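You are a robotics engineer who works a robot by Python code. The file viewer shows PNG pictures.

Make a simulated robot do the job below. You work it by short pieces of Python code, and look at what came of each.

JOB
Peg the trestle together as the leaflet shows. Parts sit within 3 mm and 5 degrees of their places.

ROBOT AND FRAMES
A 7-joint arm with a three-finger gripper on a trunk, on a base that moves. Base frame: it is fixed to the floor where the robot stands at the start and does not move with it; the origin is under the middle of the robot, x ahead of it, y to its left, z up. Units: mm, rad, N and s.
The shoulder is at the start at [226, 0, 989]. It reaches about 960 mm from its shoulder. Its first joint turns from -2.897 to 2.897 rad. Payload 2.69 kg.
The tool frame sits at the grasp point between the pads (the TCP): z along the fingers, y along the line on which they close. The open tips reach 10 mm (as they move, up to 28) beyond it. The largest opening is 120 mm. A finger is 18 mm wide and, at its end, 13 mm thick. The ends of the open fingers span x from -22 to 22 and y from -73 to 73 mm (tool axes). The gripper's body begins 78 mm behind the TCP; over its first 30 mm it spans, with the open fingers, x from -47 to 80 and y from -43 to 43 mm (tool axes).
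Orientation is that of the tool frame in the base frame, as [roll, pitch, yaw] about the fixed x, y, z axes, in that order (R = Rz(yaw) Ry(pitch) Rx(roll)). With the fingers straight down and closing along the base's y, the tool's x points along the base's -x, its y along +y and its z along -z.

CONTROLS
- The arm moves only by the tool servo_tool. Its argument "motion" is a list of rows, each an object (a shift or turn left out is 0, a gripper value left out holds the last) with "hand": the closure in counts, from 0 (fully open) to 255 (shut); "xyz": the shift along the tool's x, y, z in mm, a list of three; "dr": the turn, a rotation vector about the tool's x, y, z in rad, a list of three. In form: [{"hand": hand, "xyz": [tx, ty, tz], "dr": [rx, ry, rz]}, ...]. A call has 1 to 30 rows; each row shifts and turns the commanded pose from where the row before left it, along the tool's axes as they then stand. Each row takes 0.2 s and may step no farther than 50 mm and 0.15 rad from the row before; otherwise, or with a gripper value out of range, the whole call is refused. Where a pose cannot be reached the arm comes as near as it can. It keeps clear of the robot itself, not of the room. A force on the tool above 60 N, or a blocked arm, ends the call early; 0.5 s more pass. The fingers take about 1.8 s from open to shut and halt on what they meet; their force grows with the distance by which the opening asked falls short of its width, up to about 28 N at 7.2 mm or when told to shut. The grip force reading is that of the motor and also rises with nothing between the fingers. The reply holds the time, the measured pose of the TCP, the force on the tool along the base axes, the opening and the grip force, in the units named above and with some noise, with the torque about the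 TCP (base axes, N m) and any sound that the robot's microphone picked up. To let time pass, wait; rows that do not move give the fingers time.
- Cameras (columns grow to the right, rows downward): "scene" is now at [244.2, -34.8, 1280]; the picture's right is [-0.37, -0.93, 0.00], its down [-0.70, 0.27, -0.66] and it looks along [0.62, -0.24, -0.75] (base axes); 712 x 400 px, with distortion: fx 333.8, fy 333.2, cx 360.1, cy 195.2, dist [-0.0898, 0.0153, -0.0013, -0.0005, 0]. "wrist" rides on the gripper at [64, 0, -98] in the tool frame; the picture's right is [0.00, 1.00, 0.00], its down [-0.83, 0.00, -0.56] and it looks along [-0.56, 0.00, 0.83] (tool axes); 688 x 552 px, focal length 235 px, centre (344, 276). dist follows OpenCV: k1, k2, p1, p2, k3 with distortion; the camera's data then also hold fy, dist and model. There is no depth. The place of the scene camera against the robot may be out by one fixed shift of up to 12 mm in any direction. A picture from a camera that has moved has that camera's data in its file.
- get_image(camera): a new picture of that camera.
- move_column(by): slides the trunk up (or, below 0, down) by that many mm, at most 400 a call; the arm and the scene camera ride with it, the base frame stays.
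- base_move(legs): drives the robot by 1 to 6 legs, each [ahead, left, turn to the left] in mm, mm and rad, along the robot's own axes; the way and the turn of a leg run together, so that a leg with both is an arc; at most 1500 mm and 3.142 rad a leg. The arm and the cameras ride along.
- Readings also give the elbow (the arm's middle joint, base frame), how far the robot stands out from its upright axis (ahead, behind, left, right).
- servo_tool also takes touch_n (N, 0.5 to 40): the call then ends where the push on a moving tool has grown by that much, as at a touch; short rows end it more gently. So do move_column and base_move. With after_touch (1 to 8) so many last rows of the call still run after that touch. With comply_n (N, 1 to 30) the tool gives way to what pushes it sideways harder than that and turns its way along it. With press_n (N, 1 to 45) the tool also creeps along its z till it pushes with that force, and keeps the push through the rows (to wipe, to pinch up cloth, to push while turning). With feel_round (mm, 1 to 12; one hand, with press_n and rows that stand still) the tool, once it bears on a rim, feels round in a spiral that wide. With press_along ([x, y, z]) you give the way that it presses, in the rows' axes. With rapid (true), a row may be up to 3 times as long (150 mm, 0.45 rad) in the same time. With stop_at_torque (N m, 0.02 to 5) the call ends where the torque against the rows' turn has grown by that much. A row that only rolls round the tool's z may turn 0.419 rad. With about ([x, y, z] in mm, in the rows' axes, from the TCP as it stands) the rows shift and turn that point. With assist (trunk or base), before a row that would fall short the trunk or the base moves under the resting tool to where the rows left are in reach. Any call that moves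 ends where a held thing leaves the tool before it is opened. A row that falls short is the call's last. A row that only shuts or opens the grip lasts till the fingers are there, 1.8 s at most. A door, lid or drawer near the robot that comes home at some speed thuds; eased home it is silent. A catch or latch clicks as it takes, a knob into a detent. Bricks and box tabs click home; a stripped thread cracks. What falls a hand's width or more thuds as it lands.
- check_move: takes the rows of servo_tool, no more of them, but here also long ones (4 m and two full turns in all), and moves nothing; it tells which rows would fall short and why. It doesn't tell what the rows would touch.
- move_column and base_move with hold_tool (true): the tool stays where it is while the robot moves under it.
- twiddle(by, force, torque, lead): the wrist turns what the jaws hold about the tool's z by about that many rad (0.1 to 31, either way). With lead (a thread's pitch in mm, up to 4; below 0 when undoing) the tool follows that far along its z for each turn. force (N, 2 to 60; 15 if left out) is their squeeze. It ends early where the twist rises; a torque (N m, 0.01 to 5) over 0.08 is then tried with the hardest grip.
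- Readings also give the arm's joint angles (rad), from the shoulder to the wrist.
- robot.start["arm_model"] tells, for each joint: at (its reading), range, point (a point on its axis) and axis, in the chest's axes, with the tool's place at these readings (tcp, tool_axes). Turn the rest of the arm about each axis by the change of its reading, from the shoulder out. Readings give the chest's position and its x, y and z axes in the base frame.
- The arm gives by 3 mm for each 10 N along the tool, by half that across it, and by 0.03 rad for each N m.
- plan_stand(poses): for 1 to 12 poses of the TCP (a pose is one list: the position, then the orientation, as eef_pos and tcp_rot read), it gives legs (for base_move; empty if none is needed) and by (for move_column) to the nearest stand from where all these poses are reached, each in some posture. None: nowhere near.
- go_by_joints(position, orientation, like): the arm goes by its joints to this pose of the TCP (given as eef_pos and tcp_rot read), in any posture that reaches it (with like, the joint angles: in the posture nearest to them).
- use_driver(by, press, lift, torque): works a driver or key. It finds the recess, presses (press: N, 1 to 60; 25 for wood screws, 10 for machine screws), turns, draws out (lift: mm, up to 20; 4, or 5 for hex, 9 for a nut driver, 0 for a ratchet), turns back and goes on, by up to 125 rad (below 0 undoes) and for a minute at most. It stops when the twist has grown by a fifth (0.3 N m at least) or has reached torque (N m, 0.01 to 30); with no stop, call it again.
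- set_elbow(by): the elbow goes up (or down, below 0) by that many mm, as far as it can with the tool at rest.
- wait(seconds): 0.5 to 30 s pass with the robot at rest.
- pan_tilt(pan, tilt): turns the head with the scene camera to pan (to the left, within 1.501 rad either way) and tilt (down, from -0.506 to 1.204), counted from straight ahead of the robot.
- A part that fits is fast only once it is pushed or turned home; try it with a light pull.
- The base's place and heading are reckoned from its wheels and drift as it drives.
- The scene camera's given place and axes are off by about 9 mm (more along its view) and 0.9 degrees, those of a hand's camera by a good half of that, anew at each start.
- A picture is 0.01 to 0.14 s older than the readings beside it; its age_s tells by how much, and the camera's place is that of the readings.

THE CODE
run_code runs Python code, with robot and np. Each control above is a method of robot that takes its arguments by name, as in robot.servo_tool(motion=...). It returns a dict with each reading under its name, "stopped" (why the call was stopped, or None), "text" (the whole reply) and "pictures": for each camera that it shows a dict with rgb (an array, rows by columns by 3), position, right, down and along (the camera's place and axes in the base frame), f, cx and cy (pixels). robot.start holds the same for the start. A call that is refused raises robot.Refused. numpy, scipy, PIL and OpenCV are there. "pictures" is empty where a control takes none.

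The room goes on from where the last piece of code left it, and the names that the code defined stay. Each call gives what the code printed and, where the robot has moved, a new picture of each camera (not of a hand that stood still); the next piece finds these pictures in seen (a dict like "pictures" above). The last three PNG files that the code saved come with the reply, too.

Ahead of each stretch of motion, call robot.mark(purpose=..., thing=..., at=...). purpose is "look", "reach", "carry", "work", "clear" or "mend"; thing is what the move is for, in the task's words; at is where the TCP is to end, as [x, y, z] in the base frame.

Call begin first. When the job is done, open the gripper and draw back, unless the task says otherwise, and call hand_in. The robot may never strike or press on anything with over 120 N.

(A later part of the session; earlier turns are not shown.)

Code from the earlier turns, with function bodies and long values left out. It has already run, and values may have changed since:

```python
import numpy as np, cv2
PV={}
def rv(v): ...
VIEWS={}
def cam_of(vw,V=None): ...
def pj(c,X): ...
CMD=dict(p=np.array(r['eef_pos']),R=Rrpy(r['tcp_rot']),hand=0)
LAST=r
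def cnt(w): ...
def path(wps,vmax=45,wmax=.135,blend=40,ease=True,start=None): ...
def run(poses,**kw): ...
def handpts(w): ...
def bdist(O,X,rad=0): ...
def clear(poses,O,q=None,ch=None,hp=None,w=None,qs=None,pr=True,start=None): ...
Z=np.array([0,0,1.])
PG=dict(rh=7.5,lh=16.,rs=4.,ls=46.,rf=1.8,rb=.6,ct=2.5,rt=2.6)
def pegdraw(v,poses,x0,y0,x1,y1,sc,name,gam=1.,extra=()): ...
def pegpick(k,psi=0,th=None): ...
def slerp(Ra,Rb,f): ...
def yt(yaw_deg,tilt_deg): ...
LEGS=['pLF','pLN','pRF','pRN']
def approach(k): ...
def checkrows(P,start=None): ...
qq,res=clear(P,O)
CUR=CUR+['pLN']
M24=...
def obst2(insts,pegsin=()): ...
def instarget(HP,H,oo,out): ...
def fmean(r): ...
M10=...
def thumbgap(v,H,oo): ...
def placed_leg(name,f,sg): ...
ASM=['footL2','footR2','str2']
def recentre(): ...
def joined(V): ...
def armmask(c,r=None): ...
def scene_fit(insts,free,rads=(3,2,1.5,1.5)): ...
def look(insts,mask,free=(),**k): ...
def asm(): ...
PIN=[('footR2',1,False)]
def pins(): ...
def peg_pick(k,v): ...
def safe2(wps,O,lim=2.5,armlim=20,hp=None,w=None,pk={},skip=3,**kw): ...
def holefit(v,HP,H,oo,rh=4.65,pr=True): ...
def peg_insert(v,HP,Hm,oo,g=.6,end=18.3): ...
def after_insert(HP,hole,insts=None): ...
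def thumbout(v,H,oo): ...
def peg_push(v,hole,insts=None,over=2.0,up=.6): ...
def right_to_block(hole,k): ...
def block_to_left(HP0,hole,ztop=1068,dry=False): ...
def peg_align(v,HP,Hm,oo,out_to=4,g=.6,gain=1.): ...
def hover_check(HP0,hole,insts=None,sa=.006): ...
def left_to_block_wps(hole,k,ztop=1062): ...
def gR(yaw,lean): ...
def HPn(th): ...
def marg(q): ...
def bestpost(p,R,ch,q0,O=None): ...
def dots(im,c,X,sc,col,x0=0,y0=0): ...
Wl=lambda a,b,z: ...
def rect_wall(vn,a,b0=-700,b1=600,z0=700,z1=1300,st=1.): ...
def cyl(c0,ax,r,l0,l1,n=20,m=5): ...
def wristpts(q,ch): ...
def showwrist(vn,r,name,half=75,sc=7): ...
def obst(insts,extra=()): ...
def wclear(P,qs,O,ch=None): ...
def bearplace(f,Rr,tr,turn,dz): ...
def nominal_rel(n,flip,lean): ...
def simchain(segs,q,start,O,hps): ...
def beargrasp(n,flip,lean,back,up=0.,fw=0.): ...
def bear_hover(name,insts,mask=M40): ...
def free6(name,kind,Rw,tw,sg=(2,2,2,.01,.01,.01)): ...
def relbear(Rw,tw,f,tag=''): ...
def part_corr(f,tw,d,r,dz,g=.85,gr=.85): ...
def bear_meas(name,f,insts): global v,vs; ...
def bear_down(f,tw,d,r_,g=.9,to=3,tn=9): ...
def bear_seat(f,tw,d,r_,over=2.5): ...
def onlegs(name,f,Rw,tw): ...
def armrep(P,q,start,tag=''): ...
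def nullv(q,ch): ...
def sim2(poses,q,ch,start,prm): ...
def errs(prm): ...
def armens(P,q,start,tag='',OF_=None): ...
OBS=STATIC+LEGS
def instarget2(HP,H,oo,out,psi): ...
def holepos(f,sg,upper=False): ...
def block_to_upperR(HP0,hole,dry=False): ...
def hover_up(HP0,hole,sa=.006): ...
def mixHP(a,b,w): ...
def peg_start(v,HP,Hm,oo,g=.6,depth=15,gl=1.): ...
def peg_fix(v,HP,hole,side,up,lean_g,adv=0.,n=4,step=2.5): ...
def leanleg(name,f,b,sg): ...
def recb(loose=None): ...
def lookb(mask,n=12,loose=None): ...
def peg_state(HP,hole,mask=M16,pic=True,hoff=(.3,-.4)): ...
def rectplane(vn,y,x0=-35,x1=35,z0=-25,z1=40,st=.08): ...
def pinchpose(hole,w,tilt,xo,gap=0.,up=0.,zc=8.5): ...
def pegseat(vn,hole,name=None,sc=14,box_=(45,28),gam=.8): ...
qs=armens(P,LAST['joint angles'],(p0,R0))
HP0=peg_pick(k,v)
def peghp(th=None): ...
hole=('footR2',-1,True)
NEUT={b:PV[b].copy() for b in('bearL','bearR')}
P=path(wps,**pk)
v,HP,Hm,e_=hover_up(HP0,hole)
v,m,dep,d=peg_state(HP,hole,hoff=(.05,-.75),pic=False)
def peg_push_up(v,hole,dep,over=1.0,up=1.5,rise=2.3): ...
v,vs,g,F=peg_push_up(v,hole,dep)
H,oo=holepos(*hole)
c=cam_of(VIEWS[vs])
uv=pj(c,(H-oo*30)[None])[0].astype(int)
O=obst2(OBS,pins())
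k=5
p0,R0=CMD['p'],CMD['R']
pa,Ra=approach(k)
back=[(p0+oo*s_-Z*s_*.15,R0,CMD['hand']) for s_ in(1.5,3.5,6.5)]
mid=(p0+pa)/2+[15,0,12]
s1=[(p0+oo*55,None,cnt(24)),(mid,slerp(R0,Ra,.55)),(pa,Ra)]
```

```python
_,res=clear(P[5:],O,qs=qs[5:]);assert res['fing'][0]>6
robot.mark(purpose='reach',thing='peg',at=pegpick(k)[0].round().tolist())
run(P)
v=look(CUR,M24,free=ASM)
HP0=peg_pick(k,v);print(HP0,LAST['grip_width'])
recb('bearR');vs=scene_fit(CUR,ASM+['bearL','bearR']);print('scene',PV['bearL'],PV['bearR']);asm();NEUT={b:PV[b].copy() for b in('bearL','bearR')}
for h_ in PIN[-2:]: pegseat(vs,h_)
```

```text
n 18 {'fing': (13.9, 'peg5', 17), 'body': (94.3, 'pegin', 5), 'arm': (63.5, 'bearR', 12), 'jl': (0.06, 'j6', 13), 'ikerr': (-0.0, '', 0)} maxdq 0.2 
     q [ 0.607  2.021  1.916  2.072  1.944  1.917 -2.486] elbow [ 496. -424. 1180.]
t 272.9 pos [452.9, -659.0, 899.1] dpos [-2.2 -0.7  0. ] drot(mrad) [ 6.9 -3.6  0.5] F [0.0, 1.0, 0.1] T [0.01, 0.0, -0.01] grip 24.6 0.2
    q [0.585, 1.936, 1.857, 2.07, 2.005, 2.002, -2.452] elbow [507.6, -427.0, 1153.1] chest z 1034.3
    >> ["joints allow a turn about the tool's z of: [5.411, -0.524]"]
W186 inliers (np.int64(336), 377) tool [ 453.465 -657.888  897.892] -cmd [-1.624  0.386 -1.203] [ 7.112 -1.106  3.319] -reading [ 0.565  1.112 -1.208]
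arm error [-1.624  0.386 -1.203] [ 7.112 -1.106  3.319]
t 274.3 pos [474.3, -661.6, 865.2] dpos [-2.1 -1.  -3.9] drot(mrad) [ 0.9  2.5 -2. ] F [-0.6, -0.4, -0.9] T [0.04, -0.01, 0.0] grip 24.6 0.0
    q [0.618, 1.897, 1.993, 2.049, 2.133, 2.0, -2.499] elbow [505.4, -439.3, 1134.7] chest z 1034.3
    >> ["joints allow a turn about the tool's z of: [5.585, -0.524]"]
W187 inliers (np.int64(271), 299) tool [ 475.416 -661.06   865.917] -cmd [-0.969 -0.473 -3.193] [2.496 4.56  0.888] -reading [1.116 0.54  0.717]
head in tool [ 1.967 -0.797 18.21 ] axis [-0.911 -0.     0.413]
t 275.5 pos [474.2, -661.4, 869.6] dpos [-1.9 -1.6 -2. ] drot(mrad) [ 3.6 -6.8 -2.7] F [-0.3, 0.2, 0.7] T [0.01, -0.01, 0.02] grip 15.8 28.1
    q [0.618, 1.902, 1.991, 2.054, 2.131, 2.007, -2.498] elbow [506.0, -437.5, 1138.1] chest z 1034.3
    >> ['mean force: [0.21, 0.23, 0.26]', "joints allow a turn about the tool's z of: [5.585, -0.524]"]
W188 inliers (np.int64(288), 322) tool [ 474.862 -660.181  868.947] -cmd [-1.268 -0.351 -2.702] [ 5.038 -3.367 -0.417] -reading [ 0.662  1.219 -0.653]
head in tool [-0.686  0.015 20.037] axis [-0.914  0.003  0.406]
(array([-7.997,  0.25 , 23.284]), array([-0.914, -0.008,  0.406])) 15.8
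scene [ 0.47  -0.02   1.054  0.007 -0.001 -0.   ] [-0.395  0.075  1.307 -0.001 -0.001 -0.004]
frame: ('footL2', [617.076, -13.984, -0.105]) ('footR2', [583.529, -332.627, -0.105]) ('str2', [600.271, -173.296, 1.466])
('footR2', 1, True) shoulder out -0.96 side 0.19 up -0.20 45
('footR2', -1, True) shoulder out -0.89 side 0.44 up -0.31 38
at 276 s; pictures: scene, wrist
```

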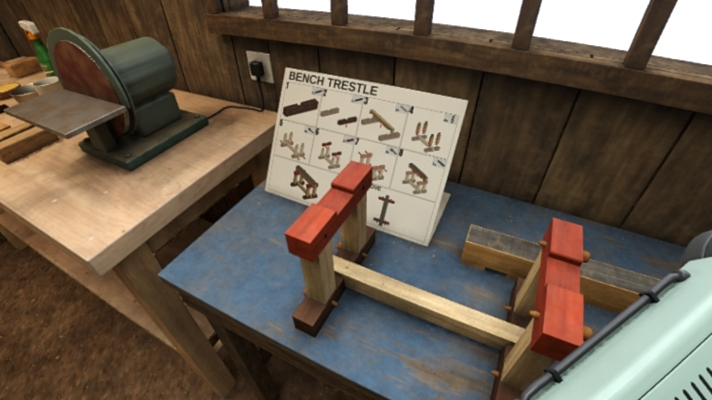

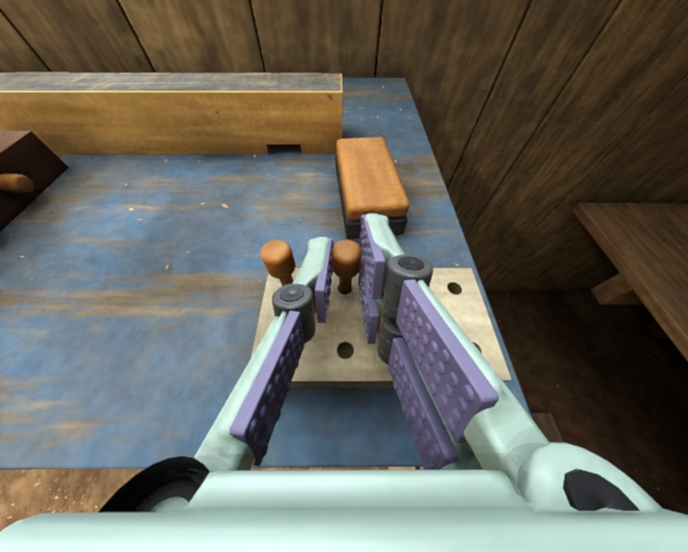

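```python
hole=('footL2',1,True)
def left_up_wps(HP0,hole,ztop=1082):
    H,oo=holepos(*hole);pi_,Ri=instarget(HP0,H,oo,PG['ls']+5);pi_=pi_+[1.8,-1.5,-.5];Ri=rv(np.array([-.006,0,-.002]))@Ri;p_,R_=CMD['p'],CMD['R']
    wps=[(p_+Z*66,None),(p_+[6,25,105],slerp(R_,yt(185,30),.22)),([495,-470,ztop-15],yt(192,22)),([545,-250,ztop+6],yt(225,0)),([pi_[0]-25,-5,ztop],yt(256,-16))]
    return wps+[(pi_+oo*28+Z*38,Ri),(pi_+oo*14,Ri),(pi_,Ri)],pi_
O=obst2(OBS,pins());OF=[x for x in O if x[0] in LEGS+['bearL','bearR','beam0']]
wps,pi_=left_up_wps(HP0,hole);pk=dict(blend=55,ease=1.2,vmax=49,wmax=.147);P=path(wps,**pk);qs=armens(P,LAST['joint angles'],(CMD['p'],CMD['R']));clear(P[2:],O,hp=peghp(),w=16,qs=qs[2:]);checkrows(P)
print([bdist(O,peghp()@x[1].T+x[0])[0] for x in P],[(x[0]-CMD['p']).round(1) for x in P[:3]])
```

```text
26 62@0 end z1093 jl0.00 ik0.000 | 67@0 end z1129 jl0.00 ik0.000 | 77@0 end z1154 jl0.01 ik0.000 | 71@0 end z1141 jl0.01 ik0.000
  n 24 {'fing': (36.7, 'bearL', 16), 'body': (105.3, 'bearL', 23), 'arm': (83.8, 'bearL', 9), 'held': (3.7, 'bearL', 23), 'jl': (0.01, 'j2', 1), 'ikerr': (-0.0, '', 0)} maxdq 0.19 
     q [-1.369  1.864  1.45   1.289  0.886  1.802 -1.526] elbow [ 348.  119. 1142.]
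   check: every row is in reach
[-9.9, 15.2, 22.4, 45.3, 71.4, 107.1, 146.0, 115.9, 82.4, 53.8, 28.1, 25.5, 35.9, 66.9, 104.7, 95.9, 60.5, 45.3, 36.7, 24.7, 27.8, 20.7, 13.2, 7.6, 4.9, 3.7] [array([ 0. ,  0. , 13.9]), array([ 0.,  0., 39.]), array([ 2.3,  9.6, 80.6])]
at 276 s; pictures: scene, wrist
```

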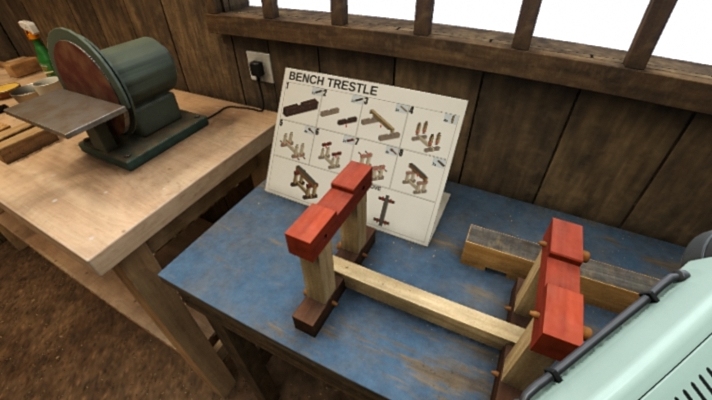

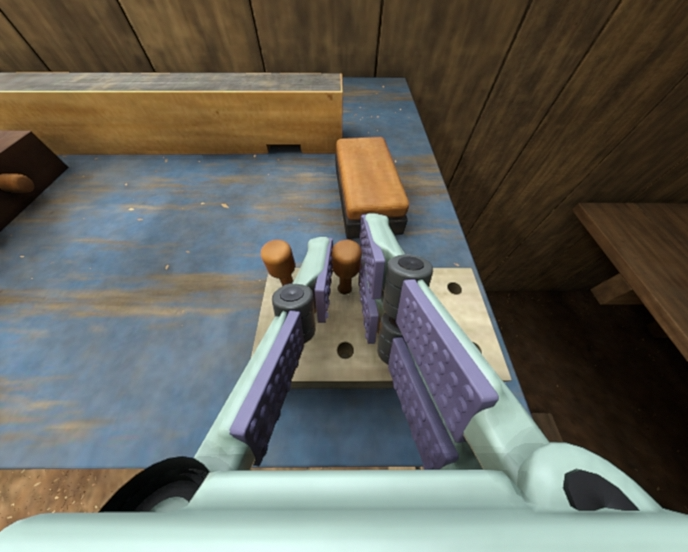

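```python
robot.mark(purpose='carry',thing='peg',at=pi_.round().tolist())
safe2(wps,O,hp=peghp(),w=16,pk=pk,skip=2,lim=3)
v,HP,Hm,e_=hover_up(HP0,hole);asm()
```

```text
n 24 {'fing': (36.7, 'bearL', 16), 'body': (105.3, 'bearL', 23), 'arm': (65.2, 'bearL', 9), 'held': (3.7, 'bearL', 23), 'jl': (0.0, 'j6', 5), 'ikerr': (-0.0, '', 0)} maxdq 0.18 
     q [-1.332  1.705  1.242  1.289  1.076  1.936 -1.62 ] elbow [ 361.  126. 1094.]
t 281.0 pos [684.9, 68.5, 1006.5] dpos [-3.4 -1.1  1.7] drot(mrad) [ 2.6 -4.8  5. ] F [0.7, 1.1, -1.0] T [0.02, 0.04, -0.03] grip 15.8 28.1
    q [-1.379, 1.831, 1.398, 1.307, 0.927, 1.824, -1.557] elbow [346.4, 120.6, 1129.5] chest z 1034.2
    >> ["joints allow a turn about the tool's z of: [4.538, -1.396]"]
W190 inliers (np.int64(531), 735) tool [ 685.52    69.398 1005.175] -cmd [-2.774 -0.198  0.371] [ 4.031 -5.185  3.251] -reading [ 0.62   0.898 -1.325]
held peg: shoulder [-8.028  0.34  23.294] axis [-0.913 -0.003  0.408] tip [-53.956   0.196  43.803] change [-0.031  0.09   0.009  0.002  0.005 -0.   ]
hole rim vs model: side 0.40 up -0.73 (25 pts, contrast 19.2)
tip - hole: side -0.24 up 0.71 out 3.35 | lean side 4 up -0 mrad | shoulder out 53.65
[ 0.228 -0.205  1.112 -0.001 -0.001  0.002] [-0.3    0.287  1.127 -0.004 -0.001 -0.004]
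frame: ('footL2', [616.922, -14.29, -0.105]) ('footR2', [583.633, -332.44, -0.104]) ('str2', [600.421, -173.461, 1.465])
at 281 s; pictures: scene, wrist, b.png
```

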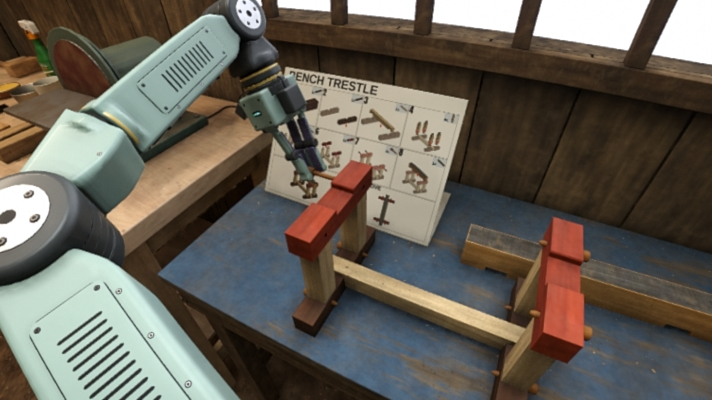

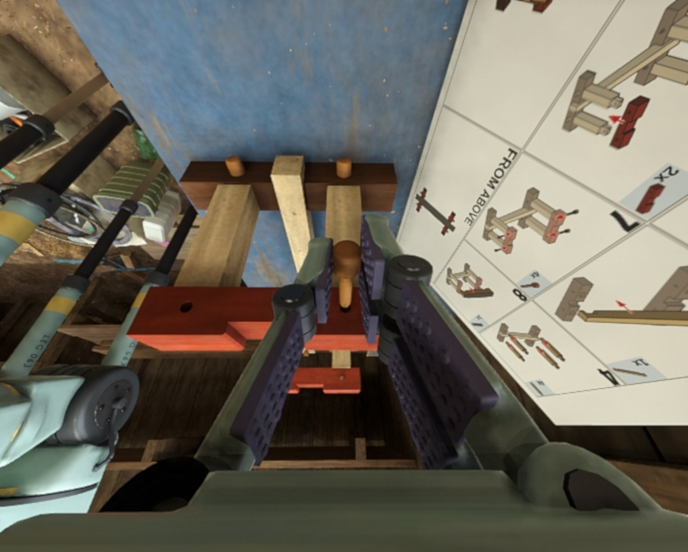

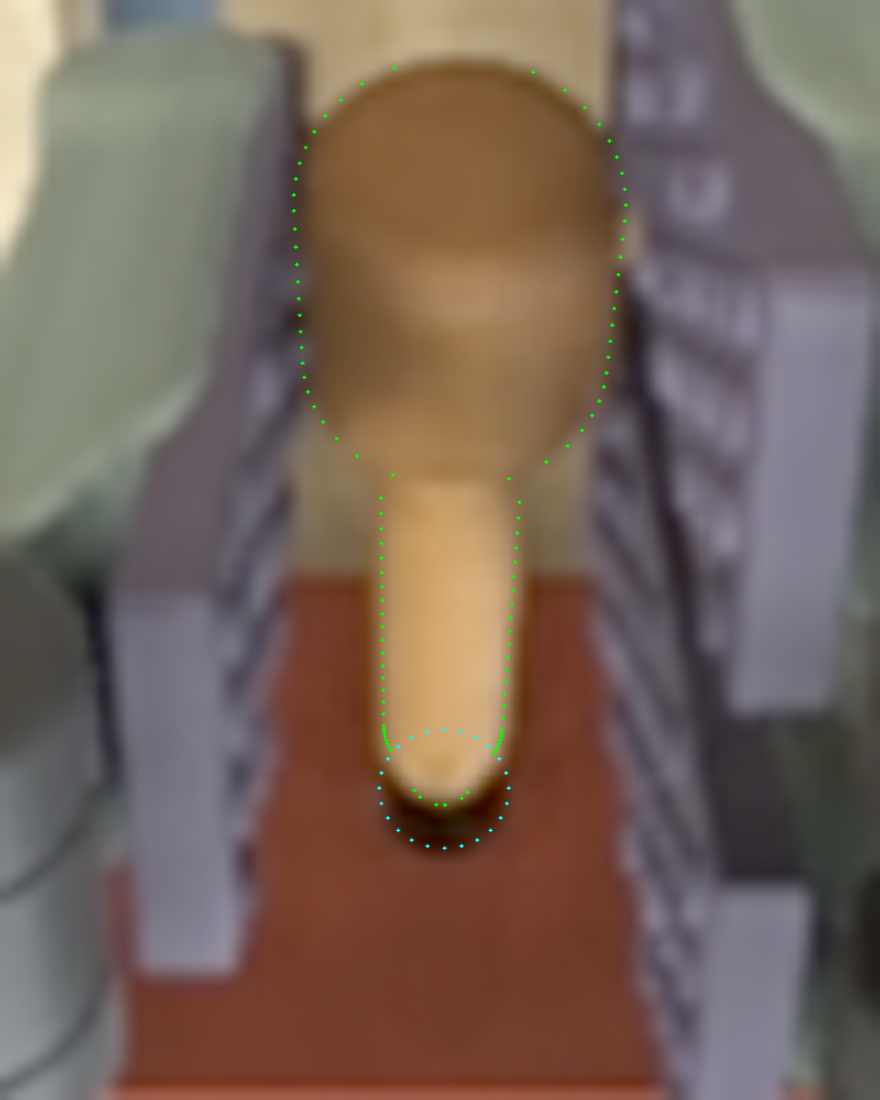

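```python
H,oo=holepos(*hole);NEUT['bearL']=PV['bearL'].copy()
robot.mark(purpose='work',thing='peg',at=(CMD['p']-oo*35).round().tolist())
peg_fix(v,HP,hole,.1,0.,.6,adv=9,step=3.)
v,m,dep,d=peg_state(HP,hole,hoff=(.35,-.75))
```

```text
t 282.3 pos [683.7, 59.3, 1007.1] dpos [-3.9 -1.3  2.3] drot(mrad) [ 0.9 -4.6  7.3] F [0.1, -0.1, -0.6] T [-0.06, 0.02, 0.01] grip 15.8 28.3
    q [-1.386, 1.833, 1.393, 1.34, 0.918, 1.81, -1.581] elbow [341.8, 125.5, 1133.8] chest z 1034.2
    >> ["joints allow a turn about the tool's z of: [4.712, -1.222]"]
W191 inliers (np.int64(614), 753) tool [ 684.457   60.493 1005.355] -cmd [-3.171 -0.131  0.571] [ 3.309 -4.111  7.418] -reading [ 0.757  1.193 -1.745]
axis at mouth: side -0.82 up 0.87 | depth 5.45 | lean side 10 up 1 | bearer [ 0.184 -0.022  1.284 -0.003 -0.    -0.003]
frame: ('footL2', [617.425, -14.48, -0.104]) ('footR2', [584.216, -332.584, -0.104]) ('str2', [600.94, -173.562, 1.466])
at 282 s; pictures: scene, wrist, b.png
```

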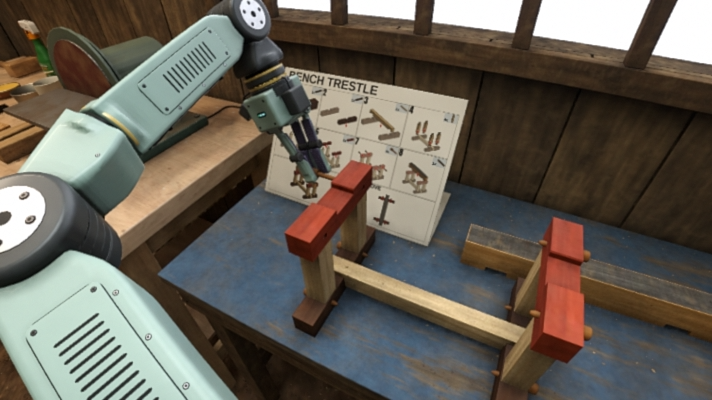

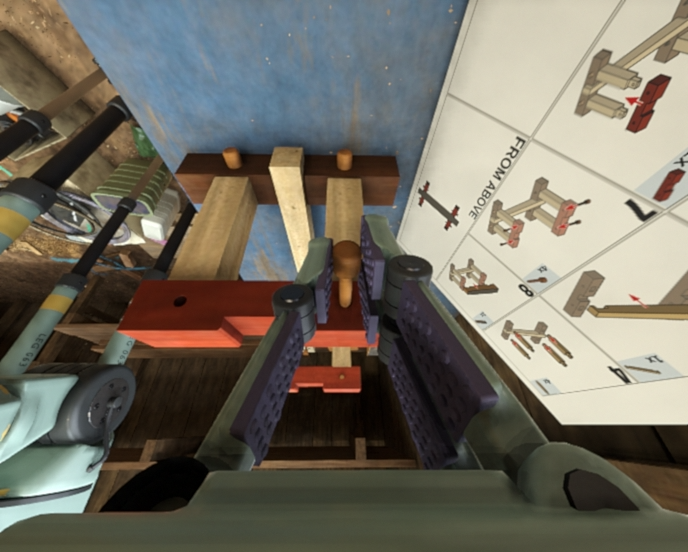

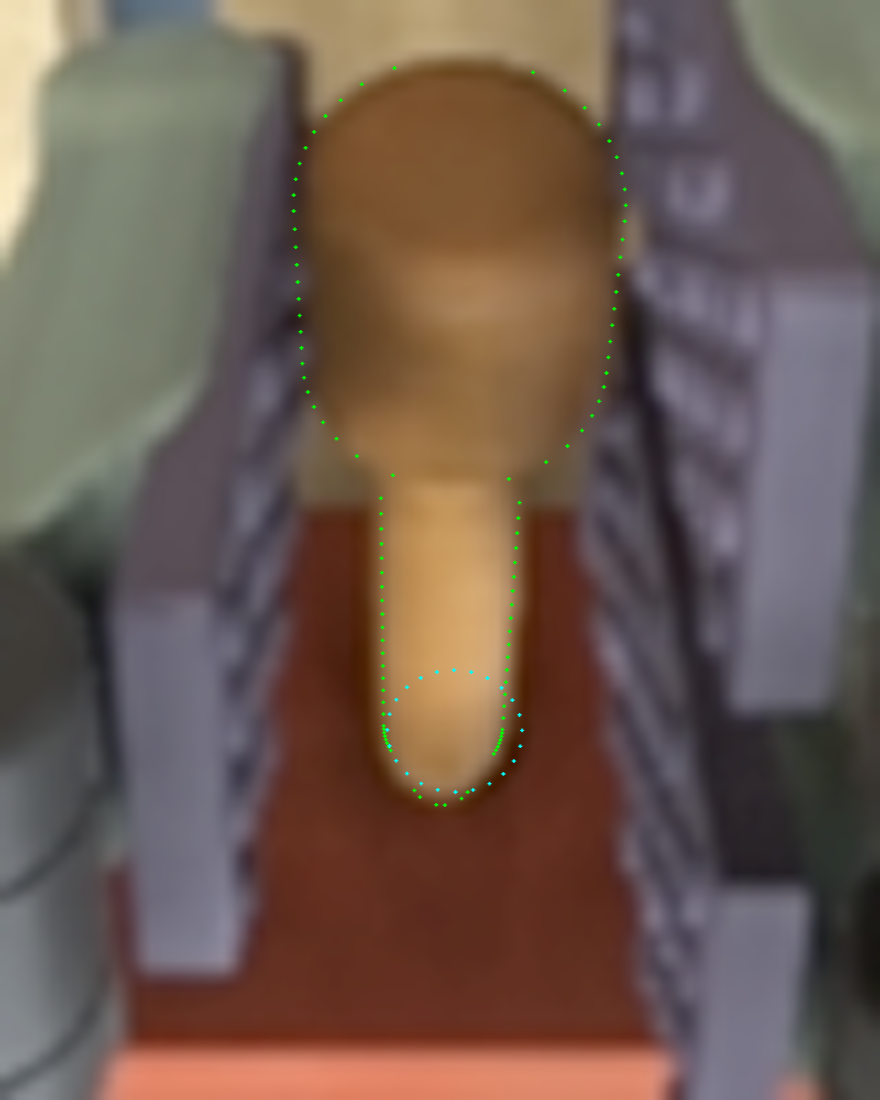

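```python
def stage(side,up,lg,adv,hoff):
    global v,vs,m,dep,d
    bn='bearR' if hole[0]=='footR2' else 'bearL';d0=dep
    peg_fix(v,HP,hole,side,up,lg,adv=adv,step=3.4)
    recb(bn);vs=scene_fit(CUR,ASM+['bearL','bearR']);print('scene',PV[bn])
    v,m,dep,d=peg_state(HP,hole,hoff=hoff);return dep-d0>adv-2.5
ok=stage(.6,-.1,.6,8.,(.2,-.75))
if ok:
    u=np.cross(oo,Z);s_=m@u+(PV['bearL'][0]-NEUT['bearL'][0])*np.sign(u[0]);print('side from neutral',s_)
    ok=stage(-.6*s_,.5*(.7-m[2]),.5,9.,(.2,-.75))
```

```text
t 283.4 pos [684.6, 52.2, 1006.2] dpos [-3.1 -0.4  1.5] drot(mrad) [ 1.5 -3.8  2.8] F [-0.3, -1.2, 0.0] T [-0.02, 0.01, -0.02] grip 15.8 28.6
    q [-1.384, 1.833, 1.391, 1.356, 0.915, 1.805, -1.59] elbow [344.4, 123.5, 1129.2] chest z 1034.2
    >> ["joints allow a turn about the tool's z of: [4.712, -1.222]"]
scene [ 0.221 -0.246  0.927  0.002  0.    -0.003]
W193 inliers (np.int64(634), 774) tool [ 684.396   53.585 1004.882] -cmd [-3.338  1.02   0.175] [ 2.215 -5.585  2.949] -reading [-0.204  1.385 -1.318]
axis at mouth: side 0.00 up 0.64 | depth 12.49 | lean side -1 up 1 | bearer [ 0.122  0.006  0.912 -0.001 -0.002 -0.002]
frame: ('footL2', [616.941, -14.303, -0.105]) ('footR2', [583.217, -332.481, -0.105]) ('str2', [600.247, -173.471, 1.464])
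side from neutral -0.10244115365035433
t 284.6 pos [684.1, 43.5, 1005.5] dpos [-2.7 -0.1  0.7] drot(mrad) [ 1.  -3.7  2.3] F [-0.4, 0.1, -0.4] T [0.02, 0.02, -0.01] grip 15.8 27.1
    q [-1.389, 1.834, 1.388, 1.388, 0.908, 1.791, -1.614] elbow [339.7, 125.3, 1130.3] chest z 1034.2
    >> ["joints allow a turn about the tool's z of: [4.712, -1.047]"]
scene [ 0.253 -0.198  0.619  0.002 -0.002 -0.003]
W195 inliers (np.int64(711), 818) tool [ 683.184   43.845 1004.778] -cmd [-3.626  0.243  0.01 ] [ 2.109 -5.904  3.818] -reading [-0.916  0.345 -0.722]
axis at mouth: side 0.48 up 0.37 | depth 21.69 | lean side -1 up 1 | bearer [-0.304 -0.303  1.063 -0.004 -0.003  0.   ]
frame: ('footL2', [616.793, -14.715, -0.105]) ('footR2', [583.115, -332.81, -0.104]) ('str2', [600.084, -173.839, 1.465])
at 285 s; pictures: scene, wrist, b.png
```

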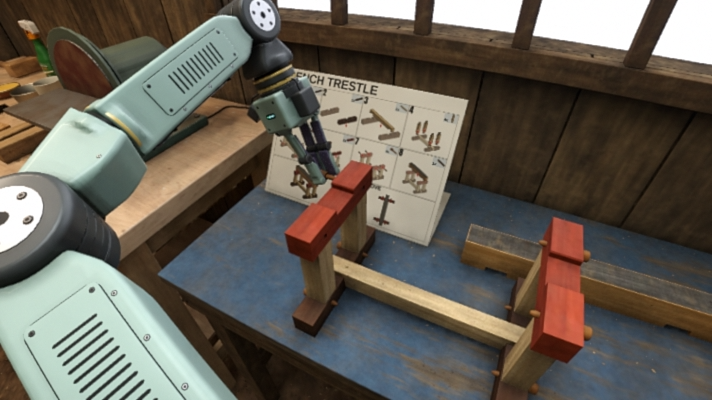

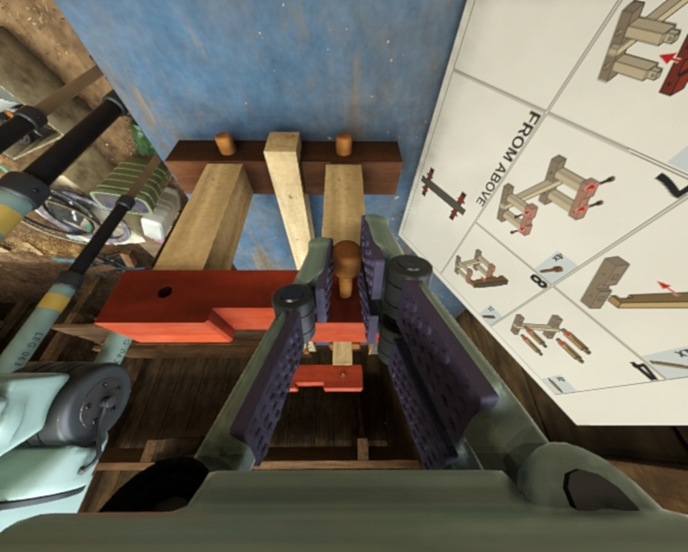

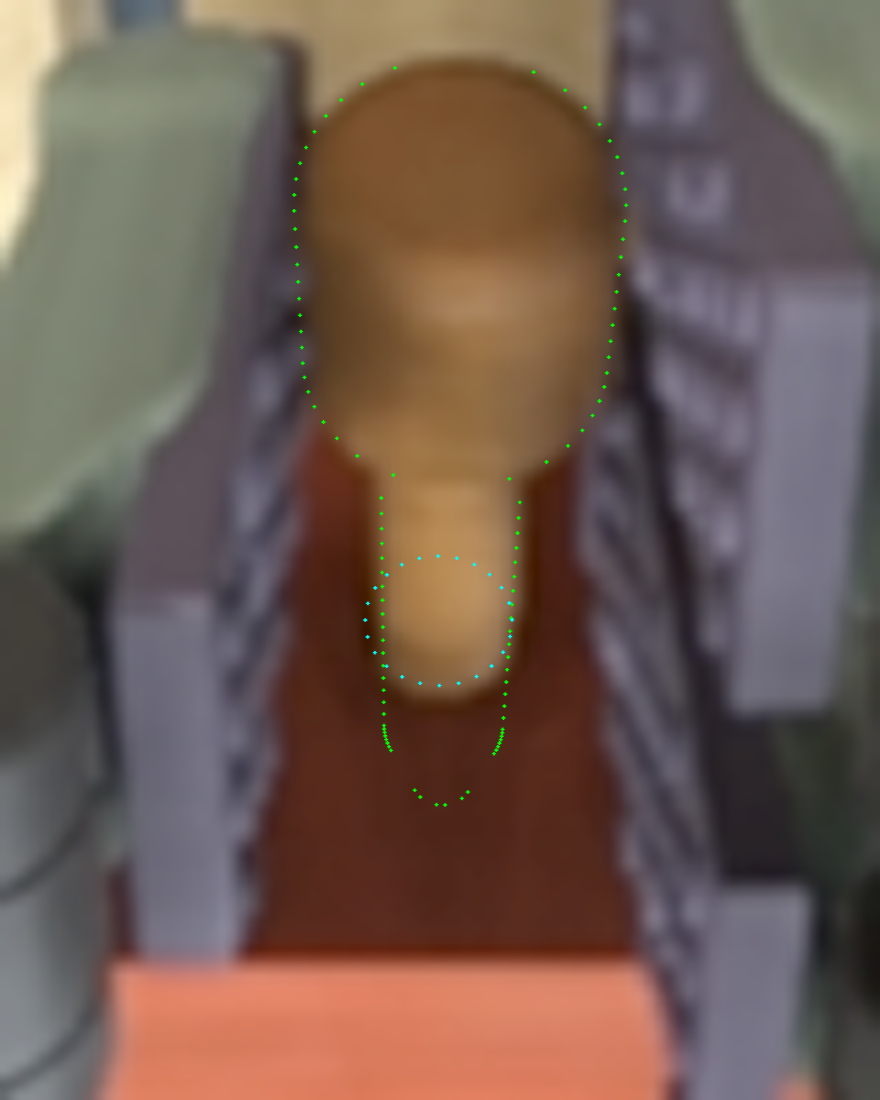

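```python
ok=stage(0.,.2,0.,10.3,(.2,-.75))
assert ok
robot.mark(purpose='work',thing='peg',at=(holepos(*hole)[0]+holepos(*hole)[1]*25).round().tolist())
v,vs,g,F=peg_push_up(v,hole,dep,over=.7,up=1.0)
H,oo=holepos(*hole);c=cam_of(VIEWS[vs]);uv=pj(c,(H-oo*20)[None])[0].astype(int);pegdraw(vs,[(H-Z*.6,-oo)],uv[0]-45,uv[1]-30,uv[0]+45,uv[1]+30,12,'a.png',gam=.8)
```

```text
t 286.0 pos [682.5, 33.2, 1005.9] dpos [-3.2 -0.2  0.9] drot(mrad) [ 1.  -3.7  2.3] F [0.5, -0.8, 0.3] T [-0.02, 0.01, 0.0] grip 15.8 27.5
    q [-1.393, 1.834, 1.384, 1.417, 0.901, 1.777, -1.635] elbow [340.2, 122.8, 1132.1] chest z 1034.2
    >> ["joints allow a turn about the tool's z of: [4.712, -1.047]"]
scene [ 0.283 -0.245  0.755  0.003 -0.002 -0.002]
W197 inliers (np.int64(723), 856) tool [ 682.889   35.029 1004.225] -cmd [-2.838  1.67  -0.743] [ 2.532 -5.881  3.233] -reading [ 0.389  1.829 -1.675]
axis at mouth: side 0.45 up -0.06 | depth 30.62 | lean side 0 up 0 | bearer [-0.207 -0.548  0.947 -0.005 -0.003 -0.002]
frame: ('footL2', [617.35, -14.282, -0.105]) ('footR2', [583.442, -332.463, -0.104]) ('str2', [600.548, -173.491, 1.464])
t 289.2 pos [691.6, 30.2, 1009.6] dpos [-5.4 -0.9  1.3] drot(mrad) [5.4 0.6 2.2] F [0.6, -0.4, -1.1] T [0.01, 0.01, 0.02] grip 9.1 0.0
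    q [-1.358, 1.845, 1.391, 1.379, 0.902, 1.785, -1.637] elbow [350.0, 118.3, 1135.1] chest z 1034.2
    >> ['mean force: [0.31, 0.57, 0.62]', "joints allow a turn about the tool's z of: [4.712, -1.222]"]
push force 0.6
scene [ 0.229 -1.281  0.795  0.009 -0.    -0.006]
W199 inliers (np.int64(706), 855) tool [ 693.592   32.148 1007.974] -cmd [-3.455  1.072 -0.301] [ 7.113 -0.21   4.021] -reading [ 1.992  1.948 -1.626]
thumb corner: side -0.9 up -1.4 out 16.2
[ 0.105 -1.227  1.204  0.005 -0.002 -0.005]
frame: ('footL2', [617.521, -14.39, -0.103]) ('footR2', [583.807, -332.678, -0.104]) ('str2', [600.782, -173.645, 1.465])
at 289 s; pictures: scene, wrist, b.png, a.png
```

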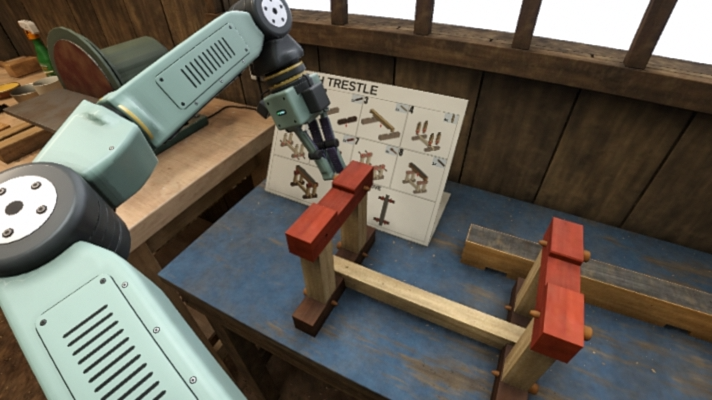

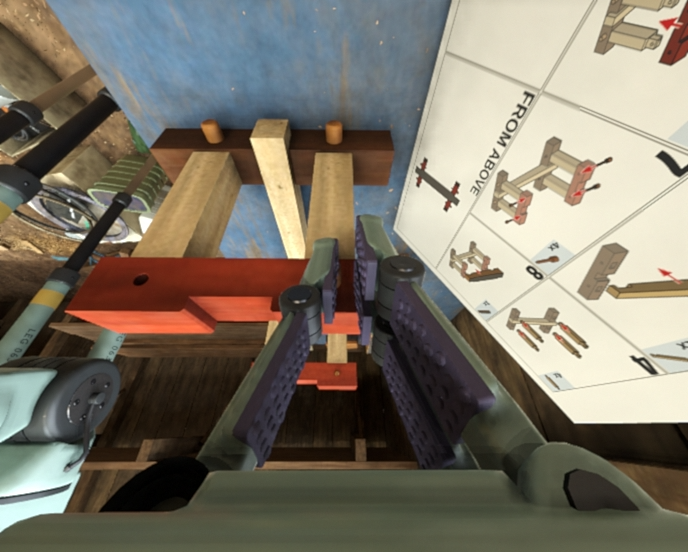

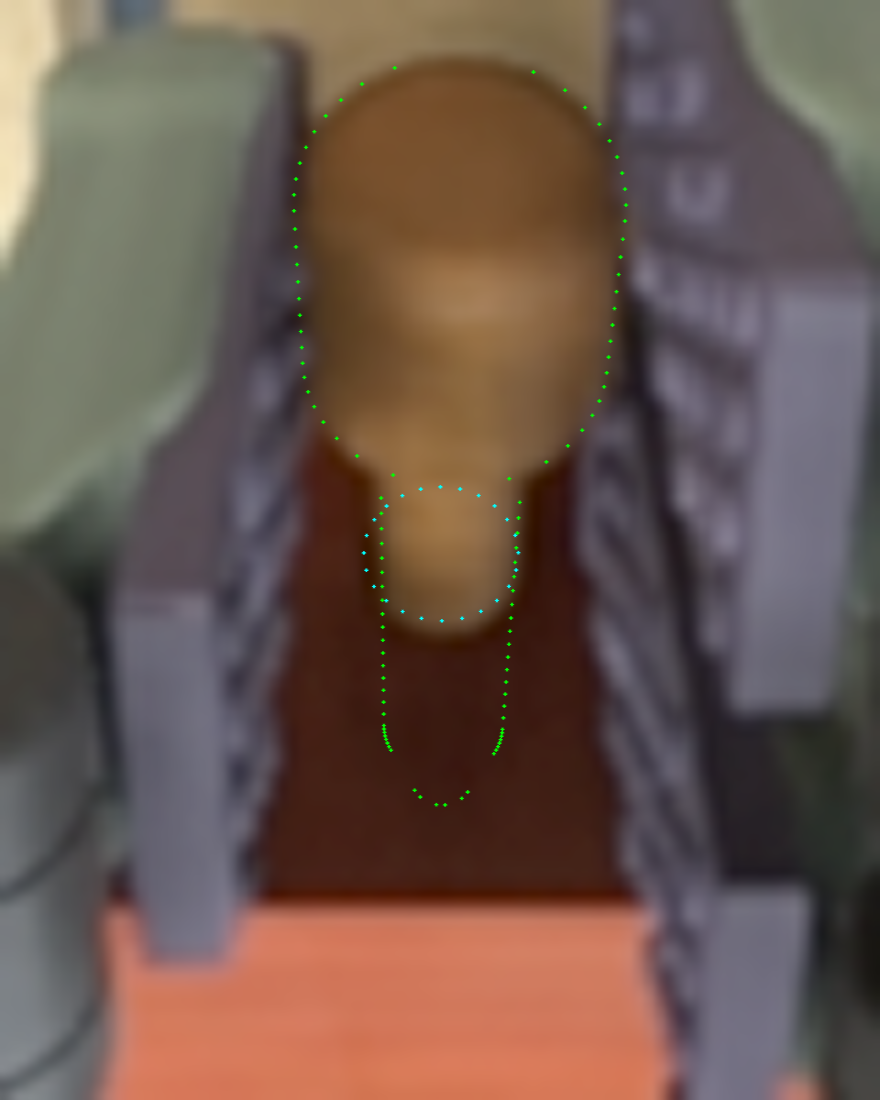

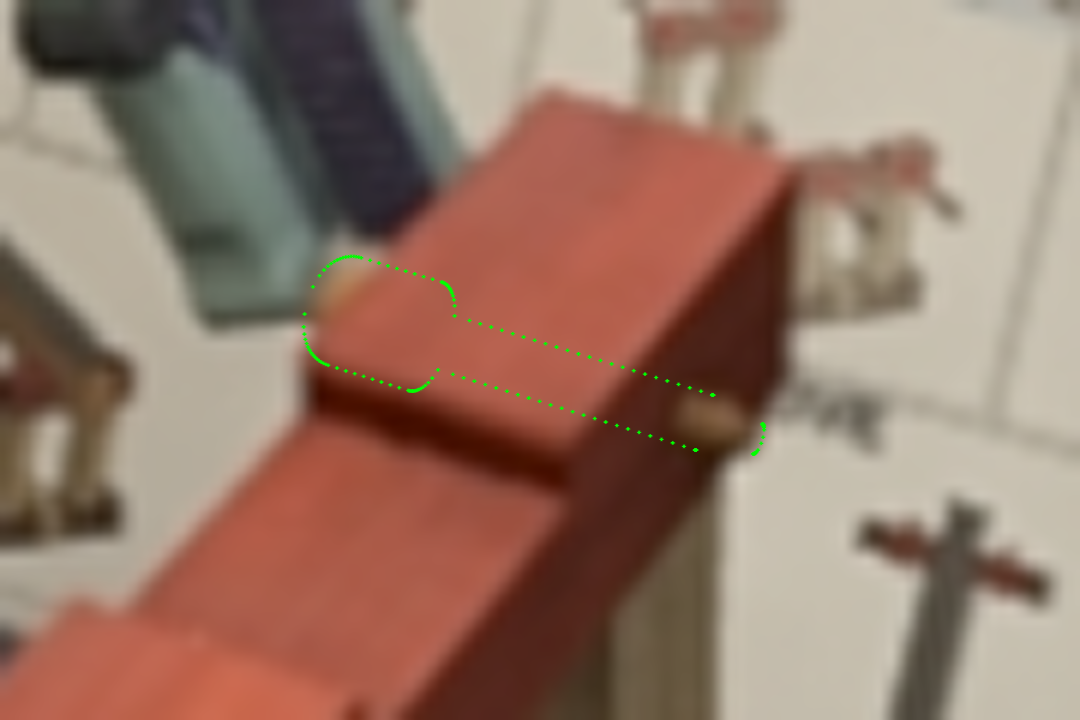

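```python
PIN.append(hole);PV['bearL'][:]=NEUT['bearL'];O=obst2(OBS,pins())
k=4;p0,R0=CMD['p'],CMD['R'];pa,Ra=approach(k)
back=[(p0+oo*s_-Z*s_*.1,R0,CMD['hand']) for s_ in(2,5.5)]
s1=[(p0+oo*22+Z*8,None),(p0+oo*12+Z*68+[-15,0,0],yt(258,-16),cnt(24)),([555,-90,1078],yt(245,-8)),([525,-330,1076],yt(205,10)),([470,-530,1000],yt(180,42)),(pa,Ra)]
P=back+path(s1,start=back[-1],blend=60,vmax=49,wmax=.147);qs=armens(P,LAST['joint angles'],(p0,R0));_,res=clear(P[4:],O,qs=qs[4:]);checkrows(P)
fc=[bdist(O,handpts(120*(1-x[2]/255))[0]@x[1].T+x[0])[0] for x in P];print(fc);assert min(fc[4:])>10
robot.mark(purpose='reach',thing='peg',at=pegpick(k)[0].round().tolist())
run(P)
v=look(CUR,M24,free=ASM)
```

```text
25 90@24 end z1197 jl0.00 ik0.000 | 84@23 end z1190 jl0.00 ik0.000 | 82@21 end z1192 jl0.03 ik0.000 | 82@22 end z1189 jl0.00 ik0.000
  n 21 {'fing': (13.9, 'peg4', 20), 'body': (100.3, 'blk', 20), 'arm': (83.0, 'bearR', 18), 'jl': (0.0, 'j2', 10), 'ikerr': (-0.0, '', 0)} maxdq 0.22 
     q [ 0.539  2.05   1.899  2.192  1.926  1.921 -2.544] elbow [ 507. -406. 1190.]
   check: every row is in reach
[-1.2, 2.3, 7.0, 22.3, 40.9, 38.3, 36.9, 44.1, 71.5, 107.7, 92.4, 54.6, 38.3, 31.8, 22.7, 33.6, 64.4, 105.5, 107.1, 64.7, 29.4, 19.7, 16.4, 15.0, 13.9]
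t 294.6 pos [455.9, -623.6, 895.5] dpos [-2.8 -1.1 -3.6] drot(mrad) [2.5 2.  0.9] F [-0.5, -0.4, -0.7] T [0.0, -0.01, -0.02] grip 24.0 0.1
    q [0.534, 2.019, 1.885, 2.187, 1.943, 1.948, -2.534] elbow [510.9, -408.5, 1180.3] chest z 1034.1
    >> ["joints allow a turn about the tool's z of: [5.585, -0.349]"]
W200 inliers (np.int64(407), 500) tool [ 457.932 -623.419  896.897] -cmd [-0.748 -0.95  -2.198] [2.999 2.425 1.376] -reading [2.032 0.181 1.397]
at 295 s; pictures: scene, wrist
```

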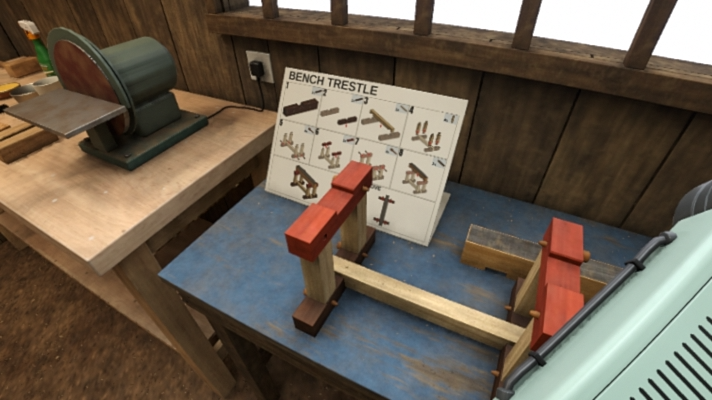

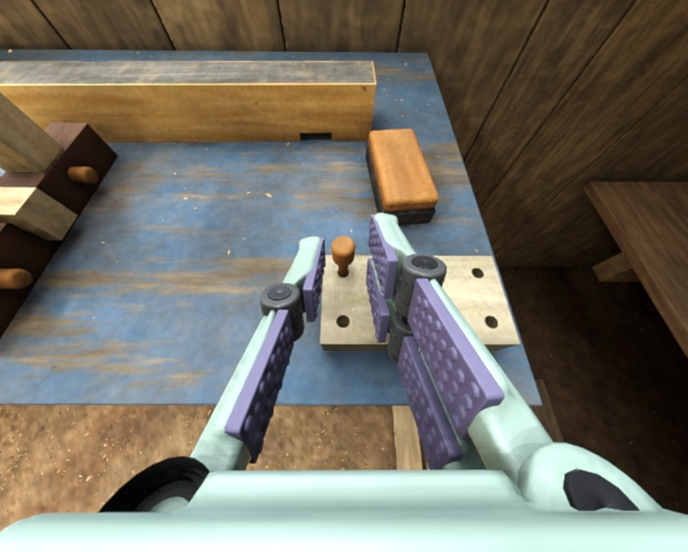

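```python
HP0=peg_pick(k,v);print(HP0,LAST['grip_width'])
recb('bearL');vs=scene_fit(CUR,ASM+['bearL','bearR']);print('scene',PV['bearL'],PV['bearR']);asm();NEUT={b:PV[b].copy() for b in('bearL','bearR')}
hole=('footL2',-1,True);O=obst2(OBS,pins())
wps,pi_=left_up_wps(HP0,hole);pk=dict(blend=55,ease=1.2,vmax=49,wmax=.147);P=path(wps,**pk);qs=armens(P,LAST['joint angles'],(CMD['p'],CMD['R']));clear(P[2:],O,hp=peghp(),w=16,qs=qs[2:]);checkrows(P)
print([bdist(O,peghp()@x[1].T+x[0])[0] for x in P],[(x[0]-CMD['p']).round(1) for x in P[:3]])
```

```text
arm error [-0.748 -0.95  -2.198] [2.999 2.425 1.376]
t 296.0 pos [476.7, -623.7, 867.8] dpos [-2.6  0.  -2.1] drot(mrad) [ 1.1 -0.   4.6] F [-0.2, 0.5, 0.1] T [-0.04, 0.03, 0.0] grip 24.0 0.1
    q [0.585, 1.974, 2.028, 2.169, 2.065, 1.976, -2.595] elbow [507.3, -423.8, 1160.6] chest z 1034.1
    >> ["joints allow a turn about the tool's z of: [5.585, -0.349]"]
W201 inliers (np.int64(400), 462) tool [ 477.479 -623.097  867.593] -cmd [-1.797  0.616 -2.313] [2.624 3.362 5.362] -reading [ 0.779  0.603 -0.207]
head in tool [ 1.074  1.332 20.483] axis [-0.911  0.002  0.412]
t 297.1 pos [477.6, -624.8, 869.5] dpos [-2.8  0.2 -1.4] drot(mrad) [0.5 2.  2.8] F [0.3, -0.4, 0.0] T [0.03, 0.02, 0.0] grip 15.7 27.4
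    q [0.583, 1.976, 2.025, 2.168, 2.063, 1.974, -2.59] elbow [507.3, -423.8, 1160.6] chest z 1034.1
    >> ['mean force: [-0.02, -0.09, 0.31]', "joints allow a turn about the tool's z of: [5.585, -0.349]"]
W202 inliers (np.int64(373), 449) tool [ 477.994 -624.379  868.769] -cmd [-2.363  0.641 -2.109] [2.555 4.41  5.316] -reading [ 0.394  0.421 -0.731]
head in tool [-0.237  0.103 20.383] axis [-0.911  0.002  0.413]
(array([-7.523,  0.25 , 23.688]), array([-0.911, -0.008,  0.413])) 15.7
scene [ 0.116 -0.284  0.813  0.002 -0.    -0.003] [ 0.07  -0.161  0.708 -0.006 -0.001 -0.003]
frame: ('footL2', [617.212, -14.342, -0.105]) ('footR2', [583.669, -332.894, -0.105]) ('str2', [600.407, -173.609, 1.466])
 26 66@11 end z1085 jl0.00 ik0.000 | 68@12 end z1130 jl0.00 ik0.000 | 84@0 end z1157 jl0.00 ik0.000 | 79@0 end z1143 jl0.00 ik0.000
  n 24 {'fing': (34.9, 'bearL', 16), 'body': (106.0, 'bearL', 23), 'arm': (85.0, 'bearL', 9), 'held': (3.5, 'bearL', 23), 'jl': (0.0, 'j2', 1), 'ikerr': (-0.0, '', 0)} maxdq 0.22 
     q [-1.719  1.86   1.365  1.625  0.827  1.791 -1.522] elbow [ 228.  135. 1144.]
   check: every row is in reach
[-10.8, 13.9, 54.1, 86.0, 111.9, 141.1, 140.3, 115.8, 86.3, 57.9, 32.4, 24.5, 33.0, 61.7, 100.1, 96.7, 61.3, 44.3, 35.3, 24.0, 27.6, 20.2, 12.8, 7.2, 4.7, 3.5] [array([ 0. ,  0. , 13.7]), array([ 0. ,  0. , 38.4]), array([ 2.2,  9. , 79.5])]
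at 297 s; pictures: scene, wrist
```

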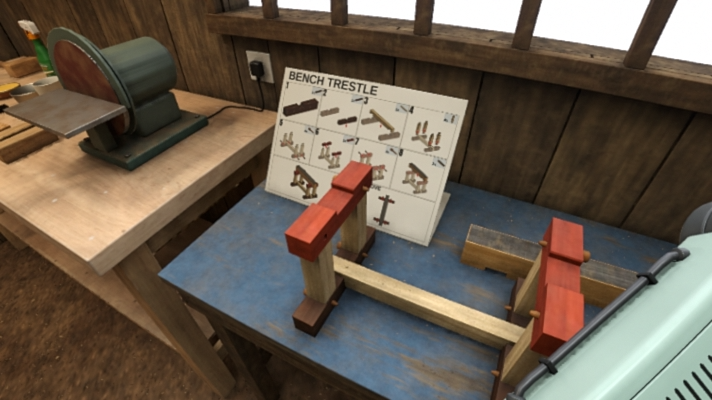

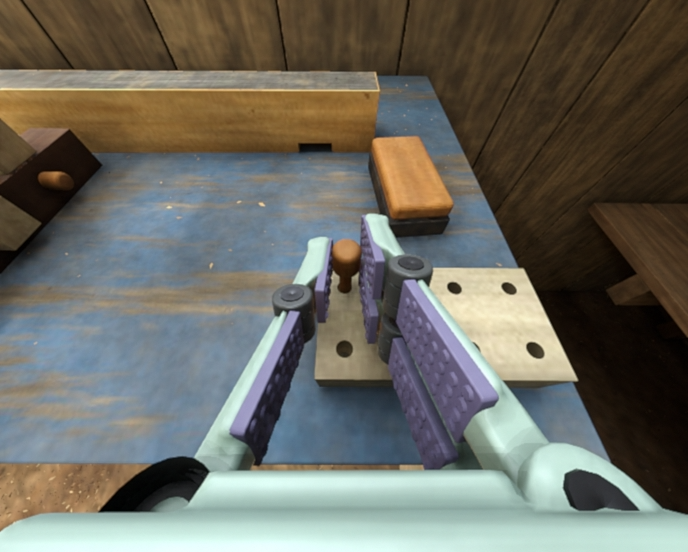

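```python
for b in('bearL','bearR'): PV[b][2]=1.25;PV[b][3]=0;PV[b][4]=0
wps,pi_=left_up_wps(HP0,hole);wps[-1]=(pi_+holepos(*hole)[1]*1.,wps[-1][1])
robot.mark(purpose='carry',thing='peg',at=pi_.round().tolist())
safe2(wps,O,hp=peghp(),w=16,pk=pk,skip=2,lim=3)
v,HP,Hm,e_=hover_up(HP0,hole);asm();NEUT['bearL']=PV['bearL'].copy();pegseat(v,('footL2',1,True))
```

```text
n 24 {'fing': (35.0, 'bearL', 16), 'body': (106.9, 'bearL', 23), 'arm': (66.6, 'bearL', 9), 'held': (4.5, 'bearL', 23), 'jl': (0.0, 'j2', 1), 'ikerr': (-0.0, '', 0)} maxdq 0.2 
     q [-1.663  1.679  1.196  1.625  0.971  1.94  -1.646] elbow [ 244.  148. 1086.]
t 302.6 pos [565.7, 82.1, 1004.5] dpos [-3.3 -0.6 -0.8] drot(mrad) [ 1.4 -3.7 -2.4] F [-0.3, -0.1, -0.3] T [0.03, -0.01, 0.03] grip 15.7 28.1
    q [-1.731, 1.861, 1.361, 1.634, 0.827, 1.791, -1.518] elbow [222.3, 133.2, 1142.1] chest z 1033.7
    >> ["joints allow a turn about the tool's z of: [4.712, -0.349]"]
W204 inliers (np.int64(493), 631) tool [ 566.423   82.914 1004.808] -cmd [-2.611  0.176 -0.449] [ 1.613 -1.974 -2.35 ] -reading [0.723 0.814 0.308]
held peg: shoulder [-7.636  0.337 23.66 ] axis [-0.91  -0.004  0.415] tip [-53.402   0.118  44.529] change [-0.113  0.087 -0.028  0.002  0.004 -0.   ]
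hole rim vs model: side -0.33 up -0.78 (27 pts, contrast 20.6)
tip - hole: side -1.12 up 0.22 out 4.20 | lean side 2 up 2 mrad | shoulder out 54.50
[ 0.252 -0.18   1.182 -0.004  0.    -0.004] [-0.055  0.029  1.142 -0.003 -0.    -0.004]
frame: ('footL2', [617.819, -14.496, -0.106]) ('footR2', [583.228, -332.588, -0.107]) ('str2', [600.343, -173.615, 1.464])
('footL2', 1, True) shoulder out 4.06 side 0.11 up 0.19 12
at 303 s; pictures: scene, wrist, b.png
```

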